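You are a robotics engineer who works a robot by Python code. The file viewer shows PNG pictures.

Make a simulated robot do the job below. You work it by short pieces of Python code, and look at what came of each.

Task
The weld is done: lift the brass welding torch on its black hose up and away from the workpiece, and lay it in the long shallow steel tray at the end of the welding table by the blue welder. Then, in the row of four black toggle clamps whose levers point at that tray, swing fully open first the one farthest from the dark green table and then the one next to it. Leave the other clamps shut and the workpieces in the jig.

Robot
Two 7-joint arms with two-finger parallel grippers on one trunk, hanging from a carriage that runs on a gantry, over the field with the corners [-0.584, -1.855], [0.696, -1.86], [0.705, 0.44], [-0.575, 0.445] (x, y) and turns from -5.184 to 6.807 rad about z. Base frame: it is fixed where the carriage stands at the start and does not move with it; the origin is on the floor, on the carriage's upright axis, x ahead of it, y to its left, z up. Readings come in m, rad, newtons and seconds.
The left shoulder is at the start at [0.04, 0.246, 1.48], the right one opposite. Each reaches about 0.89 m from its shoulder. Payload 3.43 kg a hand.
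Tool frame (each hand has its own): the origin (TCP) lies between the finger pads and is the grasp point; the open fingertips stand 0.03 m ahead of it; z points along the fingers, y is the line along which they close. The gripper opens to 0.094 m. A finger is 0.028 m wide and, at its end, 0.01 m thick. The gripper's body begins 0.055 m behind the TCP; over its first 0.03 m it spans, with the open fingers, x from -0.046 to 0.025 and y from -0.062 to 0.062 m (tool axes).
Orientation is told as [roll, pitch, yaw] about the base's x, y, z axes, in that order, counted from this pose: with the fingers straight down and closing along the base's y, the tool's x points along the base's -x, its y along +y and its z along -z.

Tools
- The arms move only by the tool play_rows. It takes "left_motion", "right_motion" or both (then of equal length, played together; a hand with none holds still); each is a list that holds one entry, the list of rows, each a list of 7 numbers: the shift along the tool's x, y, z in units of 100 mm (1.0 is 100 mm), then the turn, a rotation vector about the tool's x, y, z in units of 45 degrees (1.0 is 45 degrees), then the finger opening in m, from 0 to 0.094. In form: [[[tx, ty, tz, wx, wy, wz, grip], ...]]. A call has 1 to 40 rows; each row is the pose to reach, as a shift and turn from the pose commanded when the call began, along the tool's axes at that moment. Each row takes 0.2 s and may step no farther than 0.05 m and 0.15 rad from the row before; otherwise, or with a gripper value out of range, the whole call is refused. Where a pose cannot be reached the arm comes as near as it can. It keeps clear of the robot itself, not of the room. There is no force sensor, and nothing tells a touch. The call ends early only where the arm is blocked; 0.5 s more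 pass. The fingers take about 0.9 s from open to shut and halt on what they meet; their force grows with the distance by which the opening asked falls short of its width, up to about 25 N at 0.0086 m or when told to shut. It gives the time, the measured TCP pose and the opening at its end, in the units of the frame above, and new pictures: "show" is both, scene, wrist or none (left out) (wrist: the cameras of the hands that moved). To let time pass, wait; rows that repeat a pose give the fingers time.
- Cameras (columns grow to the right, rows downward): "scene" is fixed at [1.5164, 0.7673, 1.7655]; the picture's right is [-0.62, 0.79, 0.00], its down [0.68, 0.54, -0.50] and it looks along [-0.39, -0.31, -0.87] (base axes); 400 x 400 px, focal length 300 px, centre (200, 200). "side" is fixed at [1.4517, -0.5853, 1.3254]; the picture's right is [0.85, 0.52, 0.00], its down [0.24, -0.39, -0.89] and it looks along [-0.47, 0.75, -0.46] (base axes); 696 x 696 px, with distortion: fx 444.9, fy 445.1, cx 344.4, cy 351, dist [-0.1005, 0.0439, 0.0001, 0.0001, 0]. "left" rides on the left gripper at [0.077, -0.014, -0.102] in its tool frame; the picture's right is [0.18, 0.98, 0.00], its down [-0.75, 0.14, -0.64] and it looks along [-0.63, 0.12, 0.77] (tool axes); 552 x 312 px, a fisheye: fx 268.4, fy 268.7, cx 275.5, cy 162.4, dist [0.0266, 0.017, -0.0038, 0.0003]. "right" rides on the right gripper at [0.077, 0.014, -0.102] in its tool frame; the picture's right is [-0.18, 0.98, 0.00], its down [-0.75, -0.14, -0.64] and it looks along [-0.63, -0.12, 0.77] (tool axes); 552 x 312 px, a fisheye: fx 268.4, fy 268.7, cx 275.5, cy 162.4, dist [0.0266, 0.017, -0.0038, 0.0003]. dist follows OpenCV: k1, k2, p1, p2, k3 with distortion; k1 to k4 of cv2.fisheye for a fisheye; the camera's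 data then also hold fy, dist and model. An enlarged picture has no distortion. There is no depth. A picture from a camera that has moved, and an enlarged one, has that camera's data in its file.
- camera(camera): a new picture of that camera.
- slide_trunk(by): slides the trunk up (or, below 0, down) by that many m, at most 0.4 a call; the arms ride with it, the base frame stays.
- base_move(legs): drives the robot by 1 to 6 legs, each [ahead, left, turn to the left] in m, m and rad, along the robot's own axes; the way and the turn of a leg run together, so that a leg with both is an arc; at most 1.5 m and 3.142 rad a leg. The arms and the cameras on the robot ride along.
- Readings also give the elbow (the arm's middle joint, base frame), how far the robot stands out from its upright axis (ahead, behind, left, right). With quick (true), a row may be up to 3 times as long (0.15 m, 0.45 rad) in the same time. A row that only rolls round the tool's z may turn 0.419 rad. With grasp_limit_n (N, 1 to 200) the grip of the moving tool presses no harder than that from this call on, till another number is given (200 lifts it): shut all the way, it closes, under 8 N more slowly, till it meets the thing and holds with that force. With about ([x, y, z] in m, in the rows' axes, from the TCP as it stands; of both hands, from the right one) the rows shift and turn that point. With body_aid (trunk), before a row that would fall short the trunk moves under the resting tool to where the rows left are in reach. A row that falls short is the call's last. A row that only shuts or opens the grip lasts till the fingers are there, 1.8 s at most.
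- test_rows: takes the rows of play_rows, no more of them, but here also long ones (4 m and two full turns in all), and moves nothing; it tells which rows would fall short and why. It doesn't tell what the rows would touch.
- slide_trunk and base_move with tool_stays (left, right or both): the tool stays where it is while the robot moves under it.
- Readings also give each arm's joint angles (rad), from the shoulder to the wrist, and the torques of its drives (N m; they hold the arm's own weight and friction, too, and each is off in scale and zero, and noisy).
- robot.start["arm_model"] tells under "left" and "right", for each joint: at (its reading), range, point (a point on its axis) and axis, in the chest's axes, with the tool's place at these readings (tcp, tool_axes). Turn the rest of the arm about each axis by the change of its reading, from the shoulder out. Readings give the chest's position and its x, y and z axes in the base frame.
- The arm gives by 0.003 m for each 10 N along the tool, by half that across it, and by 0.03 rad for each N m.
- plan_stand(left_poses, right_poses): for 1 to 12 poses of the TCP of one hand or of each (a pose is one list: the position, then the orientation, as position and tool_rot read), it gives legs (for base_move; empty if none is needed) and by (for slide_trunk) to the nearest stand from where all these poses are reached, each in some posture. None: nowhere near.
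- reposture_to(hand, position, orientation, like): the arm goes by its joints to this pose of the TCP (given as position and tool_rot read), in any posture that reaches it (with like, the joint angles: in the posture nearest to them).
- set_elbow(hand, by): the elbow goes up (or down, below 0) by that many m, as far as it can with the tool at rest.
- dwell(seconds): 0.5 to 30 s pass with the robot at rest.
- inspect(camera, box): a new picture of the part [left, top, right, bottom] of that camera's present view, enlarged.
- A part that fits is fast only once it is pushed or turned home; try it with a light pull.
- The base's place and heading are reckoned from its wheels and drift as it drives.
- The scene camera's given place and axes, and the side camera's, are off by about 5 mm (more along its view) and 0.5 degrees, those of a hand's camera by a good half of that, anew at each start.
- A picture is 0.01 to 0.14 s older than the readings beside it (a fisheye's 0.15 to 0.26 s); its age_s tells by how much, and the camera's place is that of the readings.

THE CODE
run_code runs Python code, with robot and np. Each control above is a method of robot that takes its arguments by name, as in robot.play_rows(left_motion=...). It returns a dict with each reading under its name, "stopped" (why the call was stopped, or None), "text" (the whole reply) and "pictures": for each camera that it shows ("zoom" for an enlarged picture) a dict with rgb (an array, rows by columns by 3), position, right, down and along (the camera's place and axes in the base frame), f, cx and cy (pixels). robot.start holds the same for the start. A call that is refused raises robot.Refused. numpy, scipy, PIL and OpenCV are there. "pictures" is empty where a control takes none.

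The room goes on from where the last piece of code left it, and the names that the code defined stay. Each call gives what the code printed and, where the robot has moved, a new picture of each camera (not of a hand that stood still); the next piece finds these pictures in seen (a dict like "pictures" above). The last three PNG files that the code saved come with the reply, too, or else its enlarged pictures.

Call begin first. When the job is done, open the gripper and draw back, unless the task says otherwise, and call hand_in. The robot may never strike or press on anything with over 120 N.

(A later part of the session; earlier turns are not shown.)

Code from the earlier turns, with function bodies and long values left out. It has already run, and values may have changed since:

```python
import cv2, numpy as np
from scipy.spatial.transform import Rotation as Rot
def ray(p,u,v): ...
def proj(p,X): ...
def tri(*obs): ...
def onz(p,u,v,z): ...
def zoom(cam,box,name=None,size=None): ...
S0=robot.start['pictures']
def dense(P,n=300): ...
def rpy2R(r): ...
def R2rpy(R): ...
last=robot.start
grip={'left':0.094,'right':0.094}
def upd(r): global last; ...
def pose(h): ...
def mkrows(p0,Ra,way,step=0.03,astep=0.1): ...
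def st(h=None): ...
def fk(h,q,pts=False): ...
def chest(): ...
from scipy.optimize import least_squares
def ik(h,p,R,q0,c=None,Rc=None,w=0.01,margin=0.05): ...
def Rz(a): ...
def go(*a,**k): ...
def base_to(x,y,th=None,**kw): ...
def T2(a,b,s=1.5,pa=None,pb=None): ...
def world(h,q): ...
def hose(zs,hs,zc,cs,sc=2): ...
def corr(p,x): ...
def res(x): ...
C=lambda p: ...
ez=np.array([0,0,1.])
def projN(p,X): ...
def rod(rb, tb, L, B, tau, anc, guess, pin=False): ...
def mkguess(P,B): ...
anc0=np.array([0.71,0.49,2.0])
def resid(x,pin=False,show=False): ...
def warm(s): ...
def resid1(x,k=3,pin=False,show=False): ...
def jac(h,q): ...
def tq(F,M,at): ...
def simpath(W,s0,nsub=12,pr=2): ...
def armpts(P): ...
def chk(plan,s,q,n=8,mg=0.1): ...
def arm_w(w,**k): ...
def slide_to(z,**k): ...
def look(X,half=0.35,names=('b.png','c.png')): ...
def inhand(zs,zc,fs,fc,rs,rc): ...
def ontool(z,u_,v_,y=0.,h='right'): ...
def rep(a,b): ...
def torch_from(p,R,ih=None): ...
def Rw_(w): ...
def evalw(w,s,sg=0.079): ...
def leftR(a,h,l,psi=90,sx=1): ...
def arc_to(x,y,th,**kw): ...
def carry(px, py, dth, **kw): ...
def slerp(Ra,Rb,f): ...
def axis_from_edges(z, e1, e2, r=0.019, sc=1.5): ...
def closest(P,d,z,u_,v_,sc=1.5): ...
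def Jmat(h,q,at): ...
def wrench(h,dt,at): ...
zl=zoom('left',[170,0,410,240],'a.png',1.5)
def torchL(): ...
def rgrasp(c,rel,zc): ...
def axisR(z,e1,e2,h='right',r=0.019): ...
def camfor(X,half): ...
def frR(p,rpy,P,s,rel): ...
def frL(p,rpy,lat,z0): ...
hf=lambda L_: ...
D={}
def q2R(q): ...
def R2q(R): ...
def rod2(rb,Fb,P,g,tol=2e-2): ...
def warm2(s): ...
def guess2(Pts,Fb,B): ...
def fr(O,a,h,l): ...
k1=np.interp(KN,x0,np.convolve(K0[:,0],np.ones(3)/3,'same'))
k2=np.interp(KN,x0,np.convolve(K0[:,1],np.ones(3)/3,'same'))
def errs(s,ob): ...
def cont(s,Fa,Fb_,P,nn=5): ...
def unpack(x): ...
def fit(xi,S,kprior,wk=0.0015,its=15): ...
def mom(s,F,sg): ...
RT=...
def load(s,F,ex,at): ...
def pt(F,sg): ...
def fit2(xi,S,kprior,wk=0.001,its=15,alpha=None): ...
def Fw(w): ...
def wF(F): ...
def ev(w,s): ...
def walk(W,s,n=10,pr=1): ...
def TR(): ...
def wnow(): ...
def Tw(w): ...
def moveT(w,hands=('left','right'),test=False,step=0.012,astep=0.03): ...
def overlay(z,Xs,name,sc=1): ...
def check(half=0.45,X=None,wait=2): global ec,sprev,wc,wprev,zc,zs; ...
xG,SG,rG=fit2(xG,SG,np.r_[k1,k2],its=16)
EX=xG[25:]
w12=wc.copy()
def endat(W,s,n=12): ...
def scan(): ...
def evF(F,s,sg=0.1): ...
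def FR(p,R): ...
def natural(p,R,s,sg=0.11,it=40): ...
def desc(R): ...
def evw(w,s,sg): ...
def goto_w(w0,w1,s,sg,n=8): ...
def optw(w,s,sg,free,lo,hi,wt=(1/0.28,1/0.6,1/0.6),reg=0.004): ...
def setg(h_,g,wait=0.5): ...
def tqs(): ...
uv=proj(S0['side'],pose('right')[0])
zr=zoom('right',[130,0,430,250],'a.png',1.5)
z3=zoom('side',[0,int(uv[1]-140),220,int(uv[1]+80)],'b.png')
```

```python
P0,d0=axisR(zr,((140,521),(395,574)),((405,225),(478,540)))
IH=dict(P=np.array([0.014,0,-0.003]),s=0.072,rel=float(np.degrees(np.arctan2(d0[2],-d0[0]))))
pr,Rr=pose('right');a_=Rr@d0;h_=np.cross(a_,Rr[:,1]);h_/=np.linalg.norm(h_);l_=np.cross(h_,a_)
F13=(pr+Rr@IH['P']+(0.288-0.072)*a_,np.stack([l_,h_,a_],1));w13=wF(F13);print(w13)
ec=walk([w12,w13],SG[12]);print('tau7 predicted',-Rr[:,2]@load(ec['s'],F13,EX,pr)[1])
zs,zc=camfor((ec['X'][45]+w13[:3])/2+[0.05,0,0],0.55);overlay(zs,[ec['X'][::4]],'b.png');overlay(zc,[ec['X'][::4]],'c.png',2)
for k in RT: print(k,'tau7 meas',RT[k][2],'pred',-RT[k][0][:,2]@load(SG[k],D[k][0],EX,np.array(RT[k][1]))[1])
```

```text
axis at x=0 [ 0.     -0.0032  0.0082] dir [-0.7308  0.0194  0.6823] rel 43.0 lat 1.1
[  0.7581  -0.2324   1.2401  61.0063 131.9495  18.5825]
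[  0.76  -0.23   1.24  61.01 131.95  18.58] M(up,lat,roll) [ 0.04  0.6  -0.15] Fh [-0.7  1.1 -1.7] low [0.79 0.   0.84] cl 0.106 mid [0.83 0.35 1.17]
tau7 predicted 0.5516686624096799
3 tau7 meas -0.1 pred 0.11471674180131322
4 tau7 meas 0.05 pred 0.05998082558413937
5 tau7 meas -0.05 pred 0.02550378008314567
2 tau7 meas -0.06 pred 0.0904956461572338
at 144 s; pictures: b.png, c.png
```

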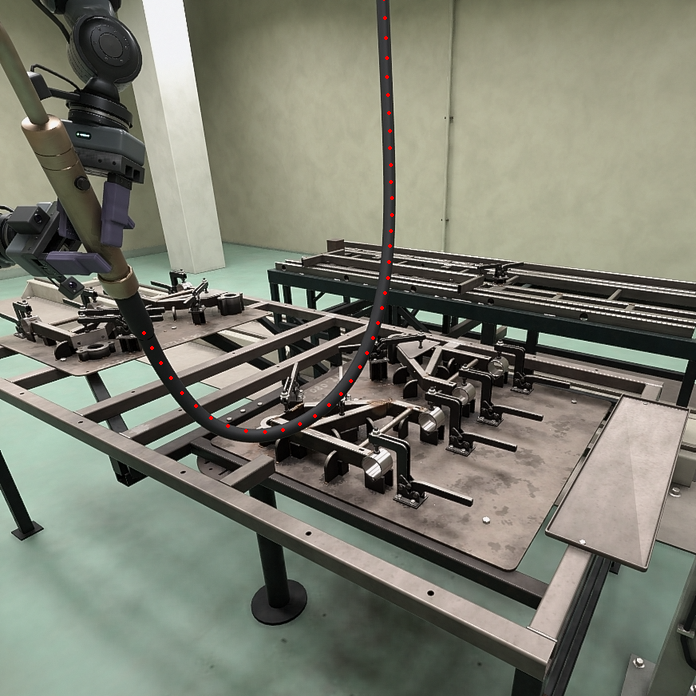

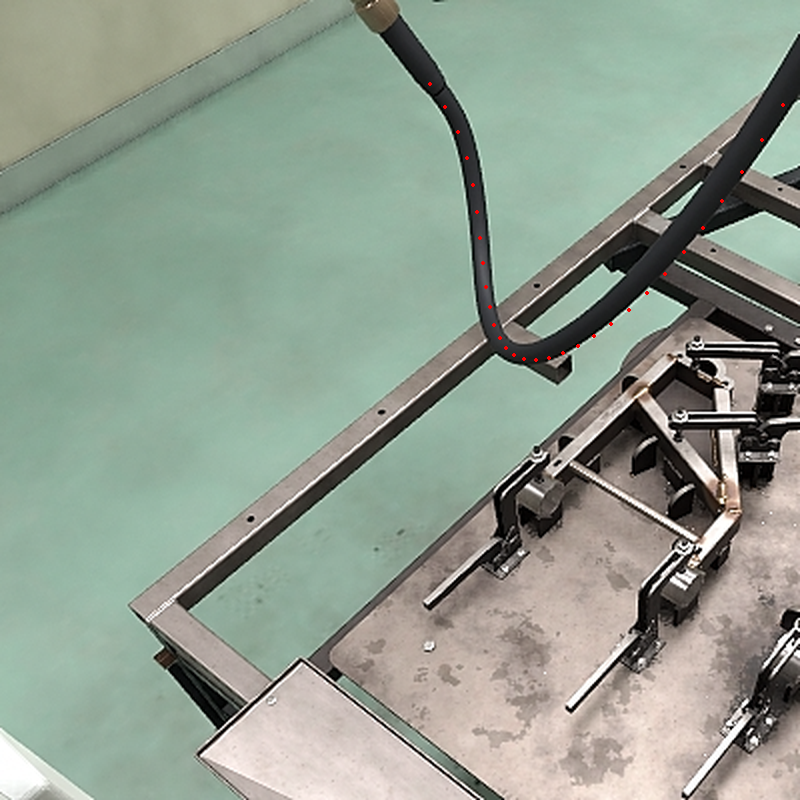

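```python
D[13]=(F13,[(zs,[(383,0),(389,150),(386,260),(374,330),(347,385),(305,420),(258,436),(215,426),(180,394)]),(zc,hf([(797,60),(722,185),(655,270),(590,330),(527,352),(490,325),(478,230),(465,135)]))]);SG[13]=ec['s'];ks=list(D)
RT[13]=(Rr.copy(),pr.copy(),0.24)
def fit3(xi,S,kprior,wk=0.001,its=15):
    S=dict(S);x=np.array(xi,float);lam=1e-3
    def R_(x,S,keep=None):
        P=unpack(x);r=[];ex=x[25:];U=0.007
        for k in ks:
            F=D[k][0];s=rod2(*F,P,warm2(S[k]))
            if not s.success: return None
            if keep is not None: keep[k]=s
            r+=list(errs(s,D[k][1])*(0.4 if k in(0,2) else 1))
            if k in RT: r.append(U*(-RT[k][0][:,2]@load(s,F,ex,np.array(RT[k][1]))[1]-RT[k][2])/0.08)
            if k in(2,3,4,5): r.append(U*(load(s,F,ex,pt(F,0.08))[1]@F[1][:,0]-ex[3]*{2:1.1,3:1,4:0.9,5:0.8}[k])/0.08)
            if k==13: r.append(U*(load(s,F,ex,pt(F,0.072))[1]@F[1][:,0]-0.17)/0.1)
            if k in(7,8):
                Ff,M=load(s,F,ex,pt(F,0.129));r+=[U*(M@F[1][:,0]+0.16)/0.06,U*(Ff[2]+13.5)/1.0,U*(M@F[1][:,1]-ex[3]*(1.3 if k==7 else 1.0))/0.2]
        return np.r_[r,(x[3:6]-anc0)*0.15,(x[2]+0.2)*0.01,(x[7:25]-kprior)*wk,U*(ex[2]-0.08)/0.05,U*(ex[3]-0.3)/0.2]
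    sc=np.r_[0.02,0.3,0.3,0.02,0.02,0.02,0.5,np.ones(18)*1.5,1,1,0.02,0.1]
    r=R_(x,S,S)
    for it in range(its):
        J=[]
        for i in range(len(x)):
            rr=R_(x+np.eye(len(x))[i]*sc[i]*0.03,S);J.append((rr-r)/0.03 if rr is not None else 0*r)
        J=np.array(J).T
        for t in range(8):
            dx=-np.linalg.solve(J.T@J+lam*np.eye(len(x)),J.T@r);K_={};r2=R_(x+dx*sc,S,K_)
            if r2 is not None and r2@r2<r@r: x=x+dx*sc;r=r2;S=K_;lam/=4;break
            lam*=4
        else: break
    return x,S,r
xG,SG,rG=fit3(xG,SG,np.r_[k1,k2],its=16);PG=unpack(xG);EX=xG[25:];print(PG,EX,rG@rG)
for k in ks: print(k,np.sqrt(np.mean(errs(SG[k],D[k][1])**2)).round(4),'M(l,h,a)@0.08',D[k][0][1].T@load(SG[k],D[k][0],EX,pt(D[k][0],0.08))[1],(RT[k][2],round(-RT[k][0][:,2]@load(SG[k],D[k][0],EX,np.array(RT[k][1]))[1],2)) if k in RT else '')
scan()
```

```text
{'L': np.float64(1.6715379179363916), 'B': np.float64(0.0401415022346544), 'C': np.float64(1.2851722143300255), 'anc': array([0.715 , 0.4945, 1.9553]), 'phi': np.float64(1.6833963101123655), 'k1': array([ 1.1703,  2.6591, -1.8411, -1.8261, -3.585 , -3.1647, -3.1041,
       -2.8373, -2.7829]), 'k2': array([-5.6237, -6.4743, -8.893 , -8.0698, -4.2116, -3.3894, -2.5167,
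       -1.824 , -0.8798])} [ 2.237  12.9683  0.0926  0.1941] 0.005087934556141841
0 0.0093 M(l,h,a)@0.08 [ 0.0346 -0.0287 -0.1368] 
2 0.0069 M(l,h,a)@0.08 [0.2134 0.0214 0.0129] (-0.06, np.float64(0.01))
3 0.0045 M(l,h,a)@0.08 [0.2017 0.1088 0.0812] (-0.1, np.float64(0.02))
4 0.008 M(l,h,a)@0.08 [0.1791 0.0944 0.1045] (0.05, np.float64(-0.02))
5 0.0036 M(l,h,a)@0.08 [0.1793 0.0713 0.1131] (-0.05, np.float64(-0.04))
7 0.0054 M(l,h,a)@0.08 [0.118  0.0151 0.0244] 
8 0.006 M(l,h,a)@0.08 [ 0.1199 -0.0739  0.0552] 
9 0.0027 M(l,h,a)@0.08 [0.2716 0.0784 0.1676] 
10 0.0033 M(l,h,a)@0.08 [0.2263 0.0744 0.0956] 
11 0.0036 M(l,h,a)@0.08 [0.1811 0.1654 0.0063] 
12 0.0025 M(l,h,a)@0.08 [ 0.2346  0.2694 -0.0069] 
13 0.0049 M(l,h,a)@0.08 [ 0.0584  0.2064 -0.0852] (0.24, np.float64(0.22))
A0 M [-0.29  0.95 -0.71] F [-3.1 -1.2  1.6] cl 0.22 [[1.36, 0.68, 0.75], [1.36, 0.78, 0.75], [1.41, 0.85, 0.8], [1.44, 0.85, 0.89], [1.42, 0.8, 0.98], [1.37, 0.76, 1.05], [1.3, 0.72, 1.12], [1.24, 0.69, 1.19], [1.17, 0.66, 1.25]]
A-90 fail
A-180 M [-0.38 -0.29  0.18] F [-1.1 -0.6  0.3] cl 0.11 [[1.39, 0.68, 0.75], [1.36, 0.77, 0.74], [1.28, 0.84, 0.75], [1.19, 0.85, 0.77], [1.11, 0.82, 0.82], [1.04, 0.79, 0.89], [0.99, 0.75, 0.97], [0.95, 0.72, 1.05], [0.91, 0.68, 1.14]]
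B0 M [-0.28 -0.68 -0.24] F [-1.9  1.   1.8] cl 0.06 [[1.35, 0.2, 0.74], [1.31, 0.12, 0.74], [1.21, 0.09, 0.73], [1.12, 0.12, 0.75], [1.06, 0.19, 0.8], [1.03, 0.25, 0.87], [0.99, 0.3, 0.95], [0.96, 0.34, 1.04], [0.93, 0.37, 1.13]]
B0 y.33 M [-0.38 -0.78 -0.28] F [-2.   1.4  2.2] cl 0.07 [[1.33, 0.1, 0.74], [1.28, 0.02, 0.74], [1.18, 0.0, 0.74], [1.1, 0.05, 0.76], [1.05, 0.12, 0.81], [1.01, 0.18, 0.88], [0.99, 0.23, 0.97], [0.96, 0.28, 1.05], [0.93, 0.31, 1.14]]
B-45 M [ 0.37 -0.29  0.19] F [-1.4  0.6  0.4] cl 0.09 [[1.35, 0.2, 0.74], [1.31, 0.11, 0.76], [1.22, 0.07, 0.77], [1.13, 0.09, 0.79], [1.06, 0.16, 0.83], [1.01, 0.23, 0.89], [0.98, 0.29, 0.96], [0.95, 0.34, 1.04], [0.92, 0.38, 1.13]]
at 144 s; pictures: none, as the robot has not moved
```

```python
def basis(tilt,yaw):
    R=Rz(np.radians(yaw))@Rot.from_euler('y',np.radians(tilt)).as_matrix();return R[:,0],R[:,1],R[:,2]  # a, left, top
def handpose(hand,P88,a,lf,top,phi,c,zc,rel=0):
    # phi: where the hand stands round the axis, from the top toward the left
    rad=np.cos(np.radians(phi))*top+np.sin(np.radians(phi))*lf;r=np.radians(rel)
    z=-np.cos(r)*rad+np.sin(r)*a;x=np.cos(r)*a+np.sin(r)*rad
    if hand=='right': x=-x
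    return P88+(c-0.088)*a-zc*z,np.stack([x,np.cross(z,x),z],1)
qL0=np.array(last['left_joint angles']);qR0=np.array(last['right_joint angles']);Z=np.zeros(3);I3=np.eye(3)
res_=[]
for ah,lf_,zz,yaw,tilt in [(0.45,-0.08,-0.38,35,55),(0.45,0,-0.36,10,50),(0.45,0.05,-0.36,0,50),(0.47,0.05,-0.36,0,40),(0.47,0.05,-0.38,-10,40),(0.5,0.08,-0.36,5,40),(0.47,0.05,-0.38,10,35)]:
    a_,l_,t_=basis(tilt,yaw);P=np.array([ah,lf_,zz]);q=qL0;out=[]
    for phi in(85,110,135,160,185):
        q,e1,e2=ik('left',*handpose('left',P,a_,l_,t_,phi,0.133,-0.005),q,Z,I3,margin=0.12);out.append('%d:%s'%(phi,'ok' if e1<0.002 and e2<0.01 else 'NO'))
    qa=q.round(2);q=qR0;o2=[]
    for phi in(15,0,-20,-40):
        q,e1,e2=ik('right',*handpose('right',P,a_,l_,t_,phi,0.098,-0.005,10),q,Z,I3,margin=0.12);o2.append('%d:%s'%(phi,'ok' if e1<0.002 and e2<0.01 else 'NO'))
        if phi==0: qb=q.round(2)
    print((ah,lf_,zz,yaw,tilt),out,qa,o2,qb)
for sg_ in(0.1,0.115):
  w=w13.copy();e=evw(w,SG[13],sg_);print('sg',sg_)
  for w1 in [(0.76,-0.25,1.25,40,105,10),(0.76,-0.25,1.25,40,105,-35),(0.76,-0.25,1.25,40,105,-85),(0.76,-0.25,1.25,40,105,-130),(0.76,-0.25,1.25,40,105,-180),(1.05,-0.15,1.2,25,110,-180),(1.3,0.05,1.15,20,110,-180),(1.39,0.3,1.1,15,105,-180),(1.39,0.44,1.0,10,100,-180),(1.39,0.48,0.86,5,92,-180),(1.39,0.48,0.745,0,88,-180)]:
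    e=goto_w(w,w1,e['s'],sg_,12);w=np.array(w1);ro=np.radians(w[5]);M=e['M']
    print(w.round(2),'up %.2f lat %.2f roll %.2f'%(M[0]*np.cos(ro)-M[1]*np.sin(ro),M[0]*np.sin(ro)+M[1]*np.cos(ro),M[2]),'M',M.round(2),'low',e['low'].round(2),'cl %.2f'%e['cl'],'mid',e['X'][100].round(2))
```

```text
(0.45, -0.08, -0.38, 35, 55) ['85:ok', '110:ok', '135:ok', '160:NO', '185:NO'] [ 0.07 -0.28 -0.91  0.96  1.35  0.65  0.15] ['15:NO', '0:NO', '-20:NO', '-40:NO'] [ 1.64 -0.2  -2.45  1.08 -1.35  0.84  2.06]
(0.45, 0, -0.36, 10, 50) ['85:ok', '110:ok', '135:ok', '160:ok', '185:NO'] [ 0.06 -0.28 -0.64  0.91  1.14  1.02  0.36] ['15:NO', '0:NO', '-20:ok', '-40:ok'] [ 1.61 -0.28 -2.45  0.88 -1.26  1.13  2.44]
(0.45, 0.05, -0.36, 0, 50) ['85:ok', '110:ok', '135:ok', '160:ok', '185:ok'] [ 0.12 -0.28 -0.53  0.79  1.18  1.17  0.62] ['15:NO', '0:NO', '-20:ok', '-40:ok'] [ 1.63 -0.28 -2.45  0.92 -0.95  1.2   2.88]
(0.47, 0.05, -0.36, 0, 40) ['85:ok', '110:ok', '135:ok', '160:ok', '185:ok'] [ 0.14 -0.28 -0.12  0.81 -0.14  1.49 -0.43] ['15:NO', '0:NO', '-20:ok', '-40:ok'] [ 1.66 -0.28 -2.42  0.92 -0.96  1.05  2.88]
(0.47, 0.05, -0.38, -10, 40) ['85:ok', '110:ok', '135:ok', '160:ok', '185:ok'] [ 0.22 -0.28 -0.25  0.63  0.45  1.55  0.21] ['15:NO', '0:NO', '-20:ok', '-40:ok'] [ 1.55 -0.28 -2.35  0.78 -1.09  1.01  2.88]
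(0.5, 0.08, -0.36, 5, 40) ['85:ok', '110:ok', '135:ok', '160:ok', '185:ok'] [ 0.24 -0.28 -0.03  0.71 -0.08  1.52 -0.39] ['15:NO', '0:NO', '-20:ok', '-40:ok'] [ 1.66 -0.28 -2.41  0.9  -0.86  1.02  2.88]
(0.47, 0.05, -0.38, 10, 35) ['85:ok', '110:ok', '135:ok', '160:ok', '185:NO'] [ 0.44 -0.28 -0.07  0.25 -0.31  1.89 -0.72] ['15:NO', '0:NO', '-20:ok', '-40:ok'] [ 1.55 -0.28 -2.23  0.84 -1.25  0.76  2.52]
sg 0.1
[  0.76  -0.25   1.25  40.   105.    10.  ] up 0.18 lat 0.45 roll 0.05 M [0.25 0.41 0.05] low [0.85 0.05 0.88] cl 0.12 mid [0.92 0.37 1.17]
[  0.76  -0.25   1.25  40.   105.   -35.  ] up 0.57 lat 0.40 roll 0.21 M [0.24 0.65 0.21] low [0.83 0.14 0.89] cl 0.11 mid [0.85 0.48 1.15]
[  0.76  -0.25   1.25  40.   105.   -85.  ] up 0.91 lat 0.15 roll 0.20 M [-0.07  0.92  0.2 ] low [0.69 0.22 0.9 ] cl 0.13 mid [0.63 0.54 1.14]
[   0.76   -0.25    1.25   40.    105.   -130.  ] up 0.87 lat -0.18 roll 0.08 M [-0.42  0.78  0.08] low [0.56 0.12 0.92] cl 0.16 mid [0.44 0.44 1.19]
[   0.76   -0.25    1.25   40.    105.   -180.  ] up 0.51 lat -0.39 roll 0.06 M [-0.51  0.39  0.06] low [ 0.54 -0.02  0.93] cl 0.27 mid [0.41 0.26 1.25]
[   1.05   -0.15    1.2    25.    110.   -180.  ] up 0.57 lat -0.39 roll -0.05 M [-0.57  0.39 -0.05] low [0.77 0.11 0.92] cl 0.16 mid [0.51 0.25 1.22]
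[   1.3     0.05    1.15   20.    110.   -180.  ] up 0.52 lat -0.29 roll -0.06 M [-0.52  0.29 -0.06] low [0.98 0.33 0.89] cl 0.11 mid [0.66 0.34 1.16]
[   1.39    0.3     1.1    15.    105.   -180.  ] up 0.49 lat -0.14 roll -0.09 M [-0.49  0.14 -0.09] low [1.07 0.6  0.89] cl 0.12 mid [0.75 0.49 1.13]
[   1.39    0.44    1.     10.    100.   -180.  ] up 0.44 lat -0.01 roll -0.06 M [-0.44  0.01 -0.06] low [1.11 0.77 0.85] cl 0.11 mid [0.79 0.6  1.14]
[   1.39    0.48    0.86    5.     92.   -180.  ] up 0.30 lat 0.16 roll 0.05 M [-0.3  -0.16  0.05] low [1.21 0.85 0.8 ] cl 0.10 mid [0.86 0.67 1.16]
[   1.39    0.48    0.74    0.     88.   -180.  ] up 0.11 lat 0.29 roll 0.18 M [-0.11 -0.29  0.18] low [1.36 0.78 0.74] cl 0.12 mid [0.91 0.68 1.17]
sg 0.115
[  0.76  -0.25   1.25  40.   105.    10.  ] up 0.02 lat 0.44 roll 0.05 M [0.1  0.43 0.05] low [0.85 0.05 0.88] cl 0.12 mid [0.92 0.37 1.17]
[  0.76  -0.25   1.25  40.   105.   -35.  ] up 0.40 lat 0.39 roll 0.21 M [0.1  0.55 0.21] low [0.83 0.14 0.89] cl 0.11 mid [0.85 0.48 1.15]
[  0.76  -0.25   1.25  40.   105.   -85.  ] up 0.74 lat 0.14 roll 0.20 M [-0.08  0.75  0.2 ] low [0.69 0.22 0.9 ] cl 0.13 mid [0.63 0.54 1.14]
[   0.76   -0.25    1.25   40.    105.   -130.  ] up 0.70 lat -0.17 roll 0.08 M [-0.32  0.64  0.08] low [0.56 0.12 0.92] cl 0.16 mid [0.44 0.44 1.19]
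[   0.76   -0.25    1.25   40.    105.   -180.  ] up 0.35 lat -0.38 roll 0.06 M [-0.35  0.38  0.06] low [ 0.54 -0.02  0.93] cl 0.27 mid [0.41 0.26 1.25]
[   1.05   -0.15    1.2    25.    110.   -180.  ] up 0.38 lat -0.39 roll -0.05 M [-0.38  0.39 -0.05] low [0.77 0.11 0.92] cl 0.16 mid [0.51 0.25 1.22]
[   1.3     0.05    1.15   20.    110.   -180.  ] up 0.33 lat -0.29 roll -0.06 M [-0.33  0.29 -0.06] low [0.98 0.33 0.89] cl 0.11 mid [0.66 0.34 1.16]
[   1.39    0.3     1.1    15.    105.   -180.  ] up 0.29 lat -0.14 roll -0.09 M [-0.29  0.14 -0.09] low [1.07 0.6  0.89] cl 0.12 mid [0.75 0.49 1.13]
[   1.39    0.44    1.     10.    100.   -180.  ] up 0.23 lat -0.02 roll -0.06 M [-0.23  0.02 -0.06] low [1.11 0.77 0.85] cl 0.11 mid [0.79 0.6  1.14]
[   1.39    0.48    0.86    5.     92.   -180.  ] up 0.10 lat 0.14 roll 0.05 M [-0.1  -0.14  0.05] low [1.21 0.85 0.8 ] cl 0.10 mid [0.86 0.67 1.16]
[   1.39    0.48    0.74    0.     88.   -180.  ] up -0.08 lat 0.27 roll 0.18 M [ 0.08 -0.27  0.18] low [1.36 0.78 0.74] cl 0.12 mid [0.91 0.68 1.17]
at 144 s; pictures: none, as the robot has not moved
```

```python
for ah,lf_,zz,yaw,tilt in [(0.45,-0.08,-0.38,35,60),(0.45,-0.05,-0.38,20,60),(0.42,-0.03,-0.38,10,60),(0.42,0.0,-0.36,0,60),(0.42,-0.05,-0.38,10,68),(0.40,-0.05,-0.40,0,65),(0.40,-0.1,-0.40,0,65)]:
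    a_,l_,t_=basis(tilt,yaw);P=np.array([ah,lf_,zz])
    q,e1,e2=ik('left',*handpose('left',P,a_,l_,t_,90,0.136,-0.005),qL0,Z,I3,margin=0.12);print((ah,lf_,zz,yaw,tilt),'L',q.round(2),round(e1,3),round(e2,3))
    q=qR0
    for phi in(15,0,-30,-60,-90):
        q,e1,e2=ik('right',*handpose('right',P,a_,l_,t_,phi,0.095,-0.003,32),q,Z,I3,margin=0.08);print('    ',phi,q.round(2),'ok' if e1<0.002 and e2<0.01 else 'NO %.3f %.3f'%(e1,e2))
for pos in[(0.76,-0.25,1.25),(0.85,-0.08,1.28)]:
 for tl_,yw in((62,110),(70,120)):
  w=w13.copy();e=evw(w,SG[13],0.1);print(pos,tl_,yw)
  for ro_ in(10,-35,-85,-130,-175):
    w1=(*pos,tl_,yw,ro_);e=goto_w(w,w1,e['s'],0.1,12);w=np.array(w1);ro=np.radians(w[5]);M=e['M']
    print('  ',ro_,'up %.2f lat %.2f roll %.2f'%(M[0]*np.cos(ro)-M[1]*np.sin(ro),M[0]*np.sin(ro)+M[1]*np.cos(ro),M[2]),'low',e['low'].round(2),'cl %.2f'%e['cl'],'mid',e['X'][100].round(2))
```

```text
(0.45, -0.08, -0.38, 35, 60) L [ 0.72  0.44 -1.8   1.45  0.68  0.1   0.38] 0.0 0.0
     15 [ 1.67 -0.2  -2.36  1.2  -1.37  0.52  2.04] ok
     0 [ 1.63 -0.1  -2.29  1.15 -1.35  0.63  2.09] ok
     -30 [ 1.53  0.14 -2.09  1.12 -1.3   0.75  2.29] ok
     -60 [ 1.35  0.44 -1.8   1.23 -1.15  0.75  2.59] ok
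     -90 [ 1.    0.69 -1.4   1.42 -0.93  0.64  2.92] ok
(0.45, -0.05, -0.38, 20, 60) L [ 0.83  0.5  -1.85  1.38  0.55  0.39  0.49] 0.0 0.0
     15 [ 1.62 -0.27 -2.38  1.03 -1.39  0.68  2.18] ok
     0 [ 1.6  -0.12 -2.25  1.06 -1.34  0.7   2.3 ] ok
     -30 [ 1.48  0.23 -1.96  1.21 -1.19  0.66  2.61] ok
     -60 [ 1.23  0.55 -1.64  1.42 -0.98  0.54  2.92] ok
     -90 [ 0.51  0.56 -0.7   1.54 -1.15  0.17  2.92] ok
(0.42, -0.03, -0.38, 10, 60) L [ 0.88  0.54 -1.91  1.4   0.5   0.55  0.5 ] 0.0 0.0
     15 [ 1.61 -0.21 -2.27  1.12 -1.39  0.66  2.41] ok
     0 [ 1.58 -0.03 -2.12  1.21 -1.31  0.62  2.58] ok
     -30 [ 1.44  0.34 -1.87  1.44 -1.08  0.5   2.91] ok
     -60 [ 0.74  0.52 -0.93  1.56 -1.31  0.06  2.92] ok
     -90 [ 0.19  0.37 -0.33  1.73 -1.24 -0.18  2.92] ok
(0.42, 0.0, -0.36, 0, 60) L [ 0.98  0.58 -1.95  1.39  0.44  0.75  0.55] 0.0 0.0
     15 [ 1.63 -0.24 -2.24  1.07 -1.39  0.75  2.56] ok
     0 [ 1.59 -0.02 -2.06  1.22 -1.28  0.64  2.78] ok
     -30 [ 1.15  0.35 -1.37  1.4  -1.39  0.2   2.92] NO 0.004 0.036
     -60 [ 0.5   0.38 -0.6   1.63 -1.39 -0.2   2.92] NO 0.010 0.082
     -90 [ 0.05  0.12 -0.14  1.85 -1.29 -0.47  2.92] ok
(0.42, -0.05, -0.38, 10, 68) L [ 0.85  0.51 -1.88  1.4   0.47  0.53  0.61] 0.0 0.0
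     15 [ 1.61 -0.29 -2.46  1.01 -1.39  0.91  2.26] ok
     0 [ 1.58 -0.1  -2.28  1.09 -1.34  0.86  2.45] ok
     -30 [ 1.46  0.31 -1.94  1.33 -1.14  0.69  2.86] ok
     -60 [ 0.8   0.52 -0.97  1.45 -1.39  0.19  2.92] NO 0.003 0.026
     -90 [ 0.19  0.32 -0.21  1.65 -1.39 -0.18  2.92] NO 0.008 0.070
(0.4, -0.05, -0.4, 0, 65) L [ 0.87  0.45 -1.93  1.28  0.43  0.72  0.57] 0.0 0.0
     15 [ 1.54 -0.12 -2.24  1.14 -1.39  0.69  2.51] ok
     0 [ 1.5   0.08 -2.08  1.26 -1.29  0.62  2.7 ] ok
     -30 [ 1.15  0.46 -1.5   1.45 -1.31  0.3   2.92] ok
     -60 [ 0.46  0.5  -0.63  1.61 -1.39 -0.09  2.92] NO 0.005 0.046
     -90 [-0.01  0.21 -0.07  1.81 -1.33 -0.36  2.92] ok
(0.4, -0.1, -0.4, 0, 65) L [ 0.86  0.34 -1.91  1.21  0.41  0.67  0.57] 0.0 0.0
     15 [ 1.56  0.02 -2.22  1.26 -1.39  0.61  2.49] ok
     0 [ 1.52  0.21 -2.09  1.35 -1.3   0.59  2.66] ok
     -30 [ 1.28  0.58 -1.71  1.53 -1.18  0.42  2.92] ok
     -60 [ 0.47  0.62 -0.64  1.64 -1.39  0.01  2.92] NO 0.002 0.022
     -90 [-0.02  0.29  0.    1.8  -1.39 -0.26  2.92] ok
(0.76, -0.25, 1.25) 62 110
   10 up -0.09 lat 0.34 roll -0.12 low [ 0.85 -0.03  0.85] cl 0.14 mid [0.88 0.32 1.17]
   -35 up 0.24 lat 0.33 roll 0.05 low [0.81 0.05 0.85] cl 0.10 mid [0.8  0.41 1.14]
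   -85 up 0.50 lat 0.17 roll 0.14 low [0.68 0.08 0.85] cl 0.10 mid [0.65 0.44 1.13]
   -130 up 0.51 lat -0.07 roll 0.18 low [0.58 0.01 0.87] cl 0.17 mid [0.52 0.38 1.17]
   -175 up 0.32 lat -0.26 roll 0.23 low [ 0.57 -0.11  0.89] cl 0.33 mid [0.48 0.25 1.22]
(0.76, -0.25, 1.25) 70 120
   10 up -0.18 lat 0.24 roll -0.14 low [ 0.84 -0.06  0.84] cl 0.14 mid [0.86 0.31 1.17]
   -35 up 0.10 lat 0.28 roll 0.03 low [0.78 0.02 0.84] cl 0.13 mid [0.77 0.38 1.14]
   -85 up 0.33 lat 0.16 roll 0.15 low [0.65 0.02 0.85] cl 0.10 mid [0.63 0.4  1.14]
   -130 up 0.36 lat -0.04 roll 0.23 low [ 0.57 -0.06  0.87] cl 0.22 mid [0.53 0.33 1.18]
   -175 up 0.21 lat -0.21 roll 0.30 low [ 0.57 -0.18  0.9 ] cl 0.38 mid [0.5  0.21 1.23]
(0.85, -0.08, 1.28) 62 110
   10 up 0.07 lat 0.44 roll -0.04 low [0.95 0.12 0.86] cl 0.08 mid [0.94 0.45 1.17]
   -35 up 0.39 lat 0.39 roll 0.07 low [0.9  0.22 0.86] cl 0.07 mid [0.83 0.54 1.14]
   -85 up 0.64 lat 0.16 roll 0.10 low [0.76 0.27 0.86] cl 0.08 mid [0.64 0.56 1.14]
   -130 up 0.62 lat -0.10 roll 0.09 low [0.65 0.17 0.87] cl 0.08 mid [0.5  0.46 1.17]
   -175 up 0.41 lat -0.28 roll 0.10 low [0.64 0.04 0.89] cl 0.20 mid [0.47 0.32 1.21]
(0.85, -0.08, 1.28) 70 120
   10 up -0.02 lat 0.38 roll -0.07 low [0.94 0.1  0.85] cl 0.07 mid [0.9  0.44 1.16]
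   -35 up 0.26 lat 0.37 roll 0.05 low [0.87 0.19 0.84] cl 0.06 mid [0.79 0.51 1.13]
   -85 up 0.49 lat 0.19 roll 0.11 low [0.72 0.2  0.85] cl 0.08 mid [0.62 0.51 1.14]
   -130 up 0.50 lat -0.05 roll 0.13 low [0.63 0.09 0.87] cl 0.11 mid [0.51 0.42 1.17]
   -175 up 0.33 lat -0.23 roll 0.16 low [ 0.65 -0.03  0.9 ] cl 0.26 mid [0.49 0.28 1.21]
at 144 s; pictures: none, as the robot has not moved
```

```python
def setaxis(P88,a):
    global AX
    a=a/np.linalg.norm(a);lf=np.cross(ez,a);lf/=np.linalg.norm(lf);AX=(np.array(P88),a,lf,np.cross(a,lf))
setaxis(pt(F13,0.088),F13[1][:,2])
def hp(hand,phi,c,zc,rel=0): return handpose(hand,*AX,phi,c,zc,rel)
def where(hand):
    p,R=pose(hand);P88,a,lf,top=AX;z=R[:,2];rad=-(z-a*(z@a));phi=np.degrees(np.arctan2(rad@lf,rad@top))
    d=R.T@a;P=R.T@(P88-p);t=-P[0]/d[0];P=P+t*d
    print(hand,'phi %.1f rel %.1f c %.4f y %.4f zc %.4f skew %.1f'%(phi,np.degrees(np.arcsin(z@a)),0.088+t,P[1],P[2],np.degrees(np.arcsin(d[1]))));return phi
where('left');where('right')
def gox(hand,way,step=0.005,astep=0.03,test=False):
    # like go, but the opening is ramped too
    p0,Ra=pose(hand);rows=[];g0=grip[hand];pc,Rc=p0,Ra
    for p,R,g in way:
        rv=Rot.from_matrix(Rc.T@R).as_rotvec();n=max(1,int(np.ceil(max(np.linalg.norm(p-pc)/step,np.linalg.norm(rv)/astep)-1e-6)))
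        for i in range(1,n+1):
            f=i/n;Ri=Rc@Rot.from_rotvec(rv*f).as_matrix()
            gi=g if (g==0 or g0==0) else g0+(g-g0)*f
            rows.append([float(v) for v in(*(Ra.T@(pc+(p-pc)*f-p0)/0.1),*(Rot.from_matrix(Ra.T@Ri).as_rotvec()/(np.pi/4)),gi)])
        pc,Rc,g0=p,R,g
    if test: print(len(rows),robot.test_rows(**{hand+'_motion':[rows]})['text']);return
    r=upd(robot.play_rows(**{hand+'_motion':[rows]}));grip[hand]=g0
    for l_ in r['text'].split('\n'):
        if 'short' in l_ or 'reach' in l_ or 'block' in l_: print('!!',l_)
def views():
    global zr,zl,z3
    zr=zoom('right',[130,0,430,250]);zl=zoom('left',[130,0,430,250])
    X=AX[0];uv=proj(S0['side'],X);hh=0.24*445/np.linalg.norm(X-S0['side']['position']);c=np.clip(uv,hh,696-hh)
    z3=zoom('side',[int(c[0]-hh),int(c[1]-hh),int(c[0]+hh),int(c[1]+hh)])
    for z,nm,sc in((zr,'a.png',1.5),(zl,'b.png',1.5),(z3,'c.png',1)):
        E=[]
        for s_ in np.arange(-0.01,0.151,0.01):
            P=AX[0]+(s_-0.088)*AX[1];v=P-z['position'];v=v-AX[1]*(v@AX[1]);dd=np.linalg.norm(v);v/=dd;e=np.cross(AX[1],v);sn=0.019/dd
            for sg_ in(1,-1):
                Q=P+0.019*(sg_*e*np.sqrt(1-sn*sn)-v*sn)
                if (Q-z['position'])@z['along']>0.005: E.append(Q)
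        overlay(z,[E],nm,sc)
gox('left',[(*hp('left',85,0.136,0.008),0.052),(*hp('left',100,0.136,-0.005),0.050)],test=True)
gox('left',[(*hp('left',85,0.136,0.008),0.052),(*hp('left',100,0.136,-0.005),0.050)])
tqs();where('left');views()
```

```text
left phi 69.5 rel -13.1 c 0.1228 y -0.0110 zc 0.0152 skew -9.7
right phi -17.5 rel 43.0 c 0.0912 y 0.0004 zc 0.0101 skew 1.1
22 every row is in reach
L 0.0506 [13.9, -2.05, 6.15, 6.28, 2.28, 0.68, -0.06] R 0.0439 [28.21, 0.9, 8.91, -1.5, -1.11, 2.03, 0.2] [ 0.7567 -0.2294  1.248 ] [0.153 0.332 2.06 ]
left phi 99.9 rel 0.3 c 0.1398 y 0.0008 zc -0.0054 skew -0.4
at 149 s; pictures: scene, left, side, a.png, b.png, c.png
```

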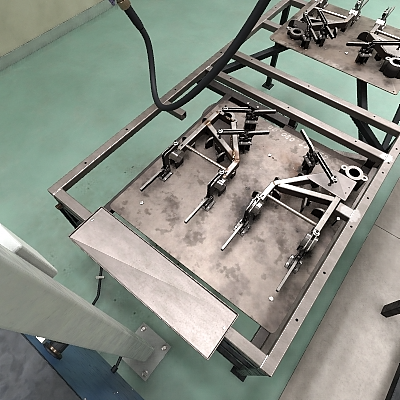

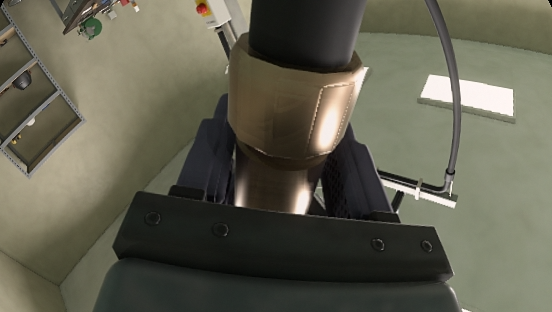

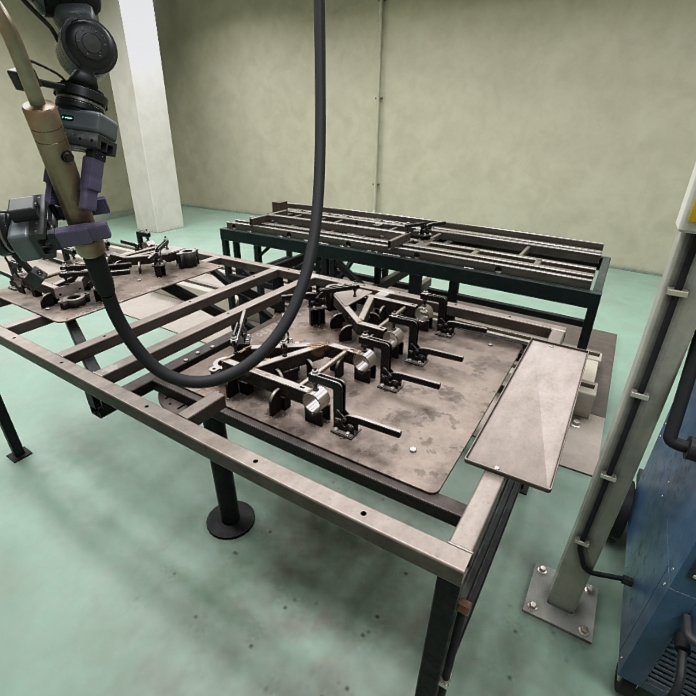

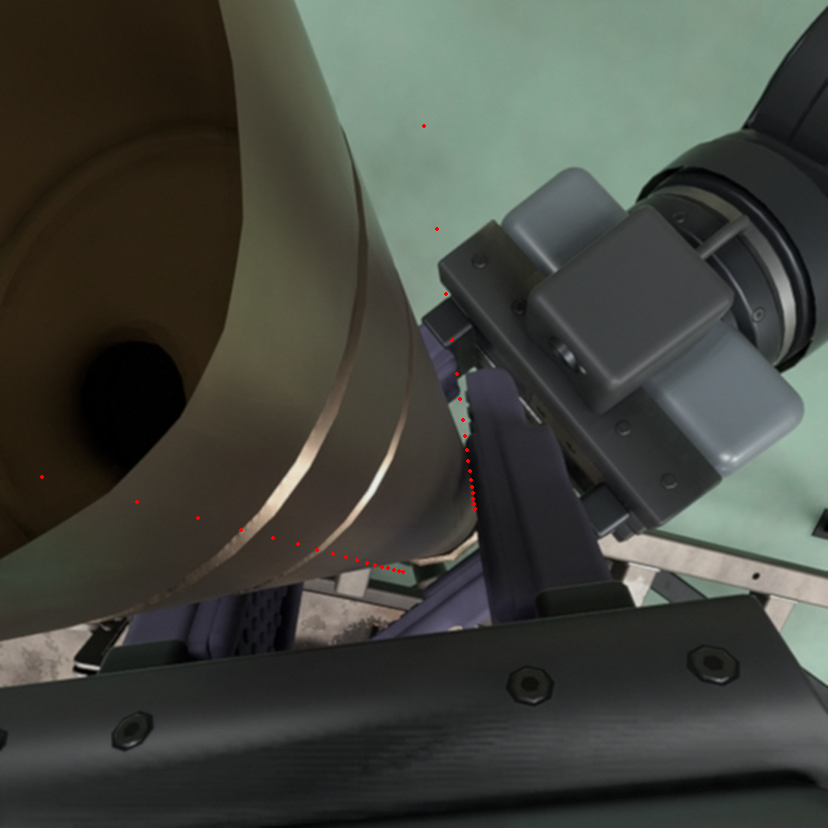

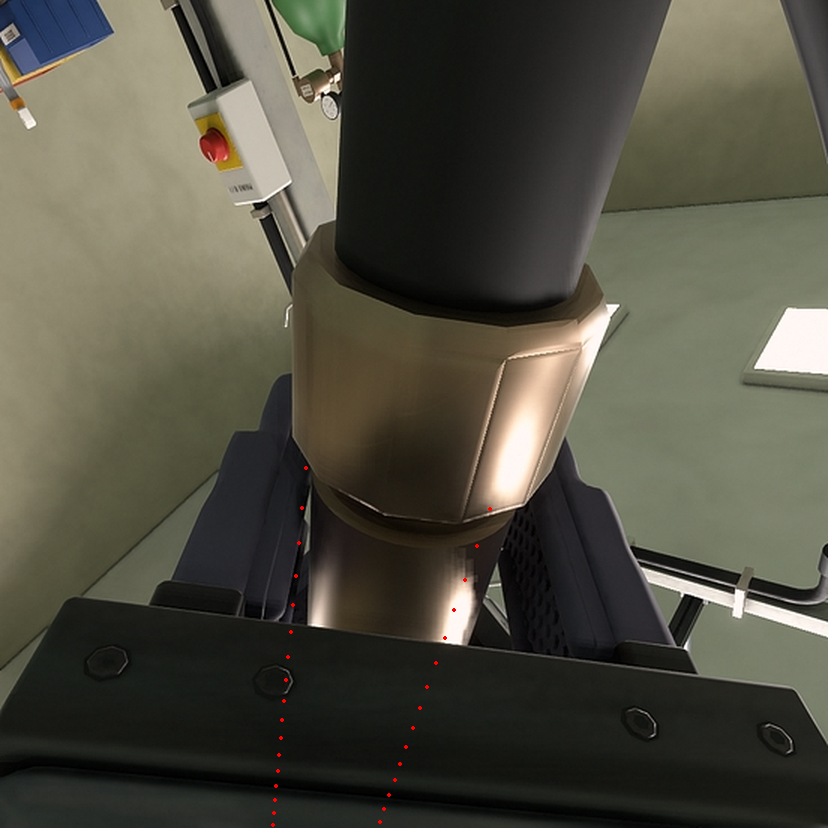

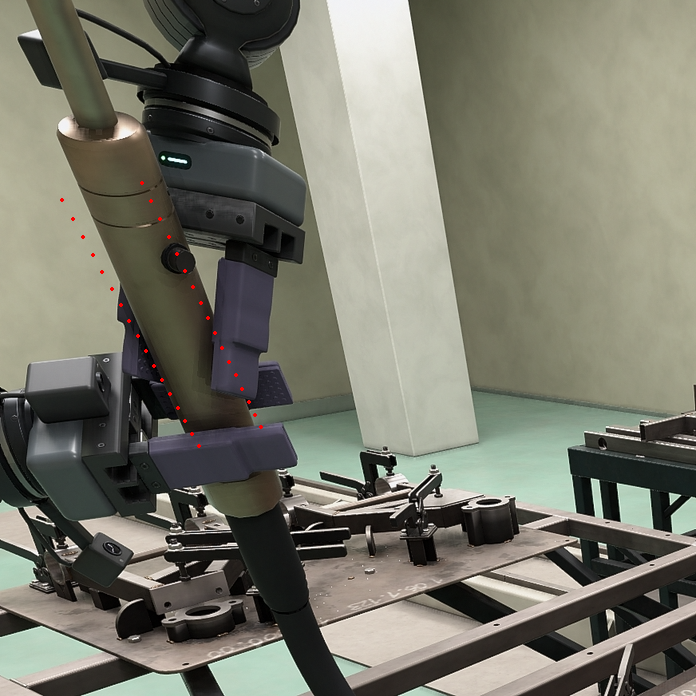

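```python
def plane(z,e,other,sc):
    o,d1=ray(z,e[0][0]/sc,e[0][1]/sc);_,d2=ray(z,e[1][0]/sc,e[1][1]/sc);_,d3=ray(z,other[0][0]/sc,other[0][1]/sc)
    nn=np.cross(d1,d2);nn/=np.linalg.norm(nn);return o,nn*np.sign(nn@d3)
def fitaxis(obs_,r=0.019):
    # obs_: (picture, edge1, edge2, scale, weight)
    P88,a,lf,top=AX;PL=[]
    for z,e1,e2,sc,wt in obs_: PL+=[(*plane(z,e1,e2,sc),wt),(*plane(z,e2,e1,sc),wt)]
    def f(x):
        P=P88+x[0]*lf+x[1]*top;d=a+x[2]*lf+x[3]*top;d=d/np.linalg.norm(d)
        return np.r_[[wt*((P+t*d-o)@nn-r) for o,nn,wt in PL for t in(-0.06,0.06)],1e-3*x]
    s=least_squares(f,np.zeros(4));x=s.x;print('shift',x,'res',s.fun[:-4].round(4))
    setaxis(P88+x[0]*lf+x[1]*top,a+x[2]*lf+x[3]*top);print('tilt %.1f yaw %.1f'%(np.degrees(np.arcsin(-AX[1][2])),np.degrees(np.arctan2(AX[1][1],AX[1][0]))));where('left');where('right')
axisR(zr,((345,135),(462,430)),((120,617),(400,562)))
axisR(zl,((313,490),(308,622)),((512,520),(468,642)),h='left')
fitaxis([(zr,((345,135),(462,430)),((120,617),(400,562)),1.5,1),(zl,((313,490),(308,622)),((512,520),(468,642)),1.5,0.5),(z3,((58,135),(180,420)),((147,135),(253,420)),1,0.3)])
```

```text
axis at x=0 [ 0.     -0.0001  0.0097] dir [-0.6695  0.058   0.7405] rel 47.9 lat 3.3
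axis at x=0 [ 0.      0.0036 -0.0124] dir [-0.9962  0.0551  0.0675] rel 3.9 lat 3.2
shift [ 0.0015  0.0018  0.0697 -0.0632] res [-0.0006 -0.0006 -0.0016 -0.0018 -0.0014 -0.0016  0.0018  0.0018 -0.0006
 -0.0007  0.0008  0.001 ]
tilt 64.3 yaw 141.2
left phi 91.6 rel -4.3 c 0.1400 y 0.0003 zc -0.0106 skew -3.3
right phi -23.4 rel 47.7 c 0.0876 y 0.0008 zc 0.0073 skew 3.3
at 149 s; pictures: none, as the robot has not moved
```

```python
gox('left',[(*hp('left',94,0.134,-0.007),0.050)],step=0.003,astep=0.02);where('left')
setg('left',0.0);tqs();where('left');where('right');views()
```

```text
left phi 94.4 rel -0.1 c 0.1354 y -0.0023 zc -0.0080 skew 0.2
L 0.044 [13.97, -1.38, 7.12, 6.54, 2.77, 0.71, 0.0] R 0.044 [27.28, 1.11, 7.24, -1.57, -1.6, 1.72, 0.24] [ 0.7561 -0.2277  1.2486] [0.154 0.331 2.056]
left phi 94.4 rel -0.1 c 0.1337 y 0.0014 zc -0.0067 skew 0.1
right phi -23.5 rel 47.8 c 0.0898 y 0.0010 zc 0.0101 skew 3.4
at 153 s; pictures: scene, left, side, a.png, b.png, c.png
```

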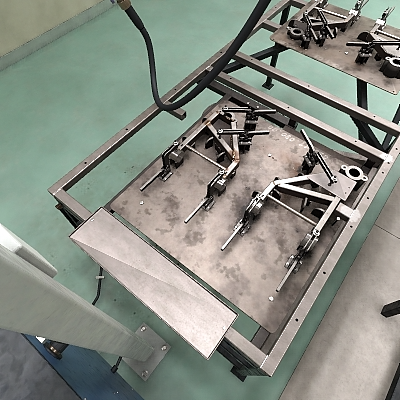

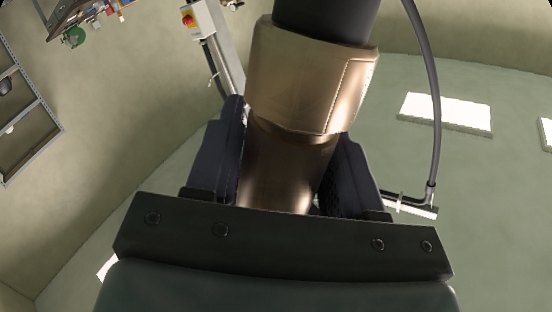

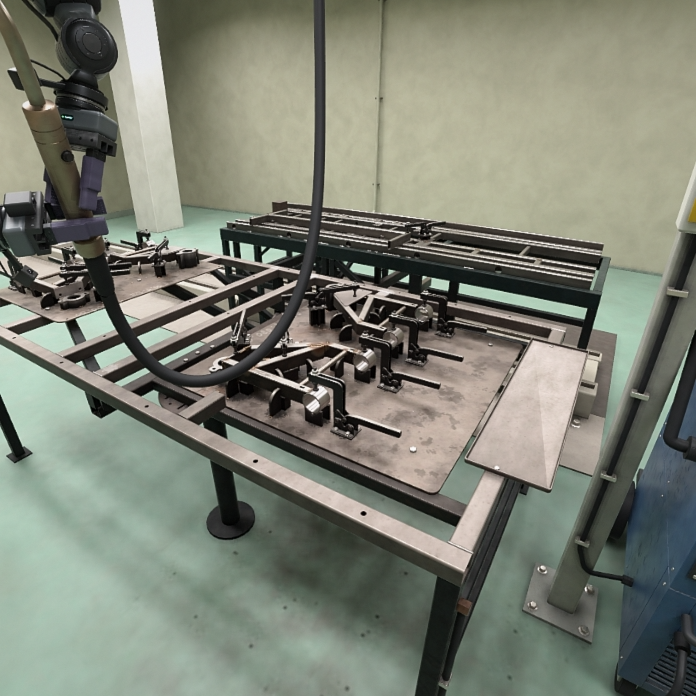

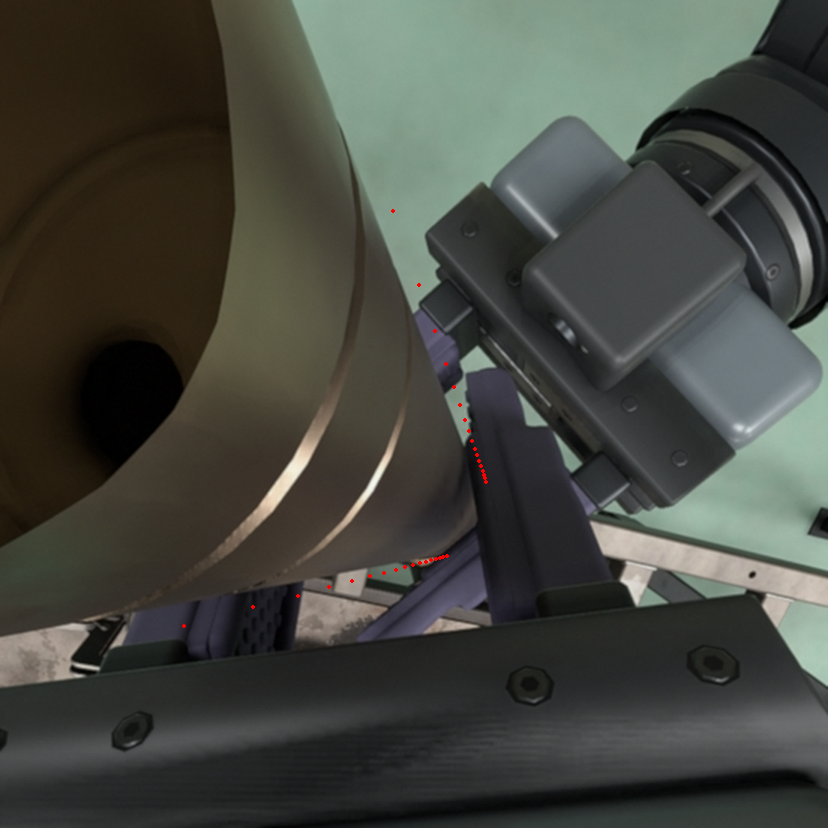

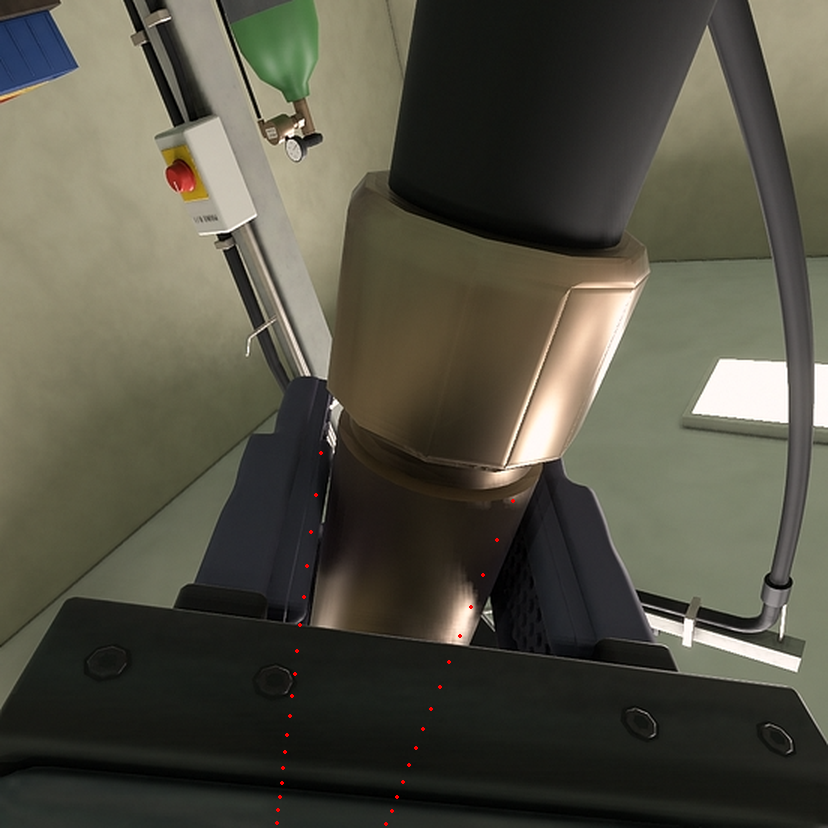

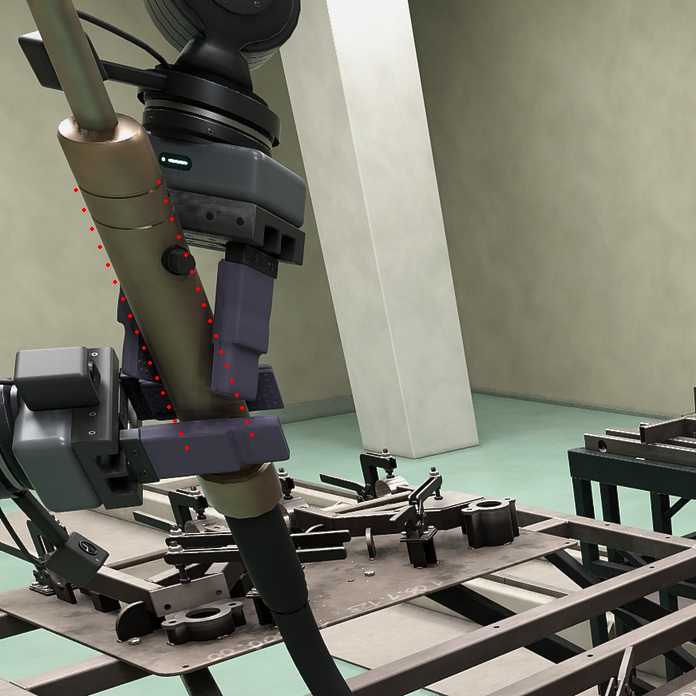

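```python
def axis_in(hand):
    p,R=pose(hand);return R.T@(AX[0]-p),R.T@AX[1]
def axis_from(hand,loc):
    p,R=pose(hand);setaxis(p+R@loc[0],R@loc[1])
locL=axis_in('left');locL=(np.array([locL[0][0],0,locL[0][2]]),locL[1]*[1,0,1])
setg('right',0.040);tqs()
setg('right',0.056,1);tqs()
axis_from('left',locL);where('right');views()
```

```text
L 0.044 [14.26, -2.46, 6.87, 6.99, 2.58, 1.16, 0.13] R 0.0442 [27.37, 0.95, 7.49, -1.69, -1.32, 1.46, 0.12] [ 0.7562 -0.2275  1.2491] [0.154 0.336 2.056]
L 0.044 [17.11, -7.48, 8.46, 11.56, 3.55, 3.19, 0.35] R 0.0562 [23.46, 0.06, 7.03, -1.51, -0.2, 0.76, 0.0] [ 0.7551 -0.2281  1.2518] [0.144 0.335 2.052]
right phi -22.9 rel 47.2 c 0.0846 y 0.0002 zc 0.0113 skew 4.4
at 157 s; pictures: scene, right, side, a.png, b.png, c.png
```

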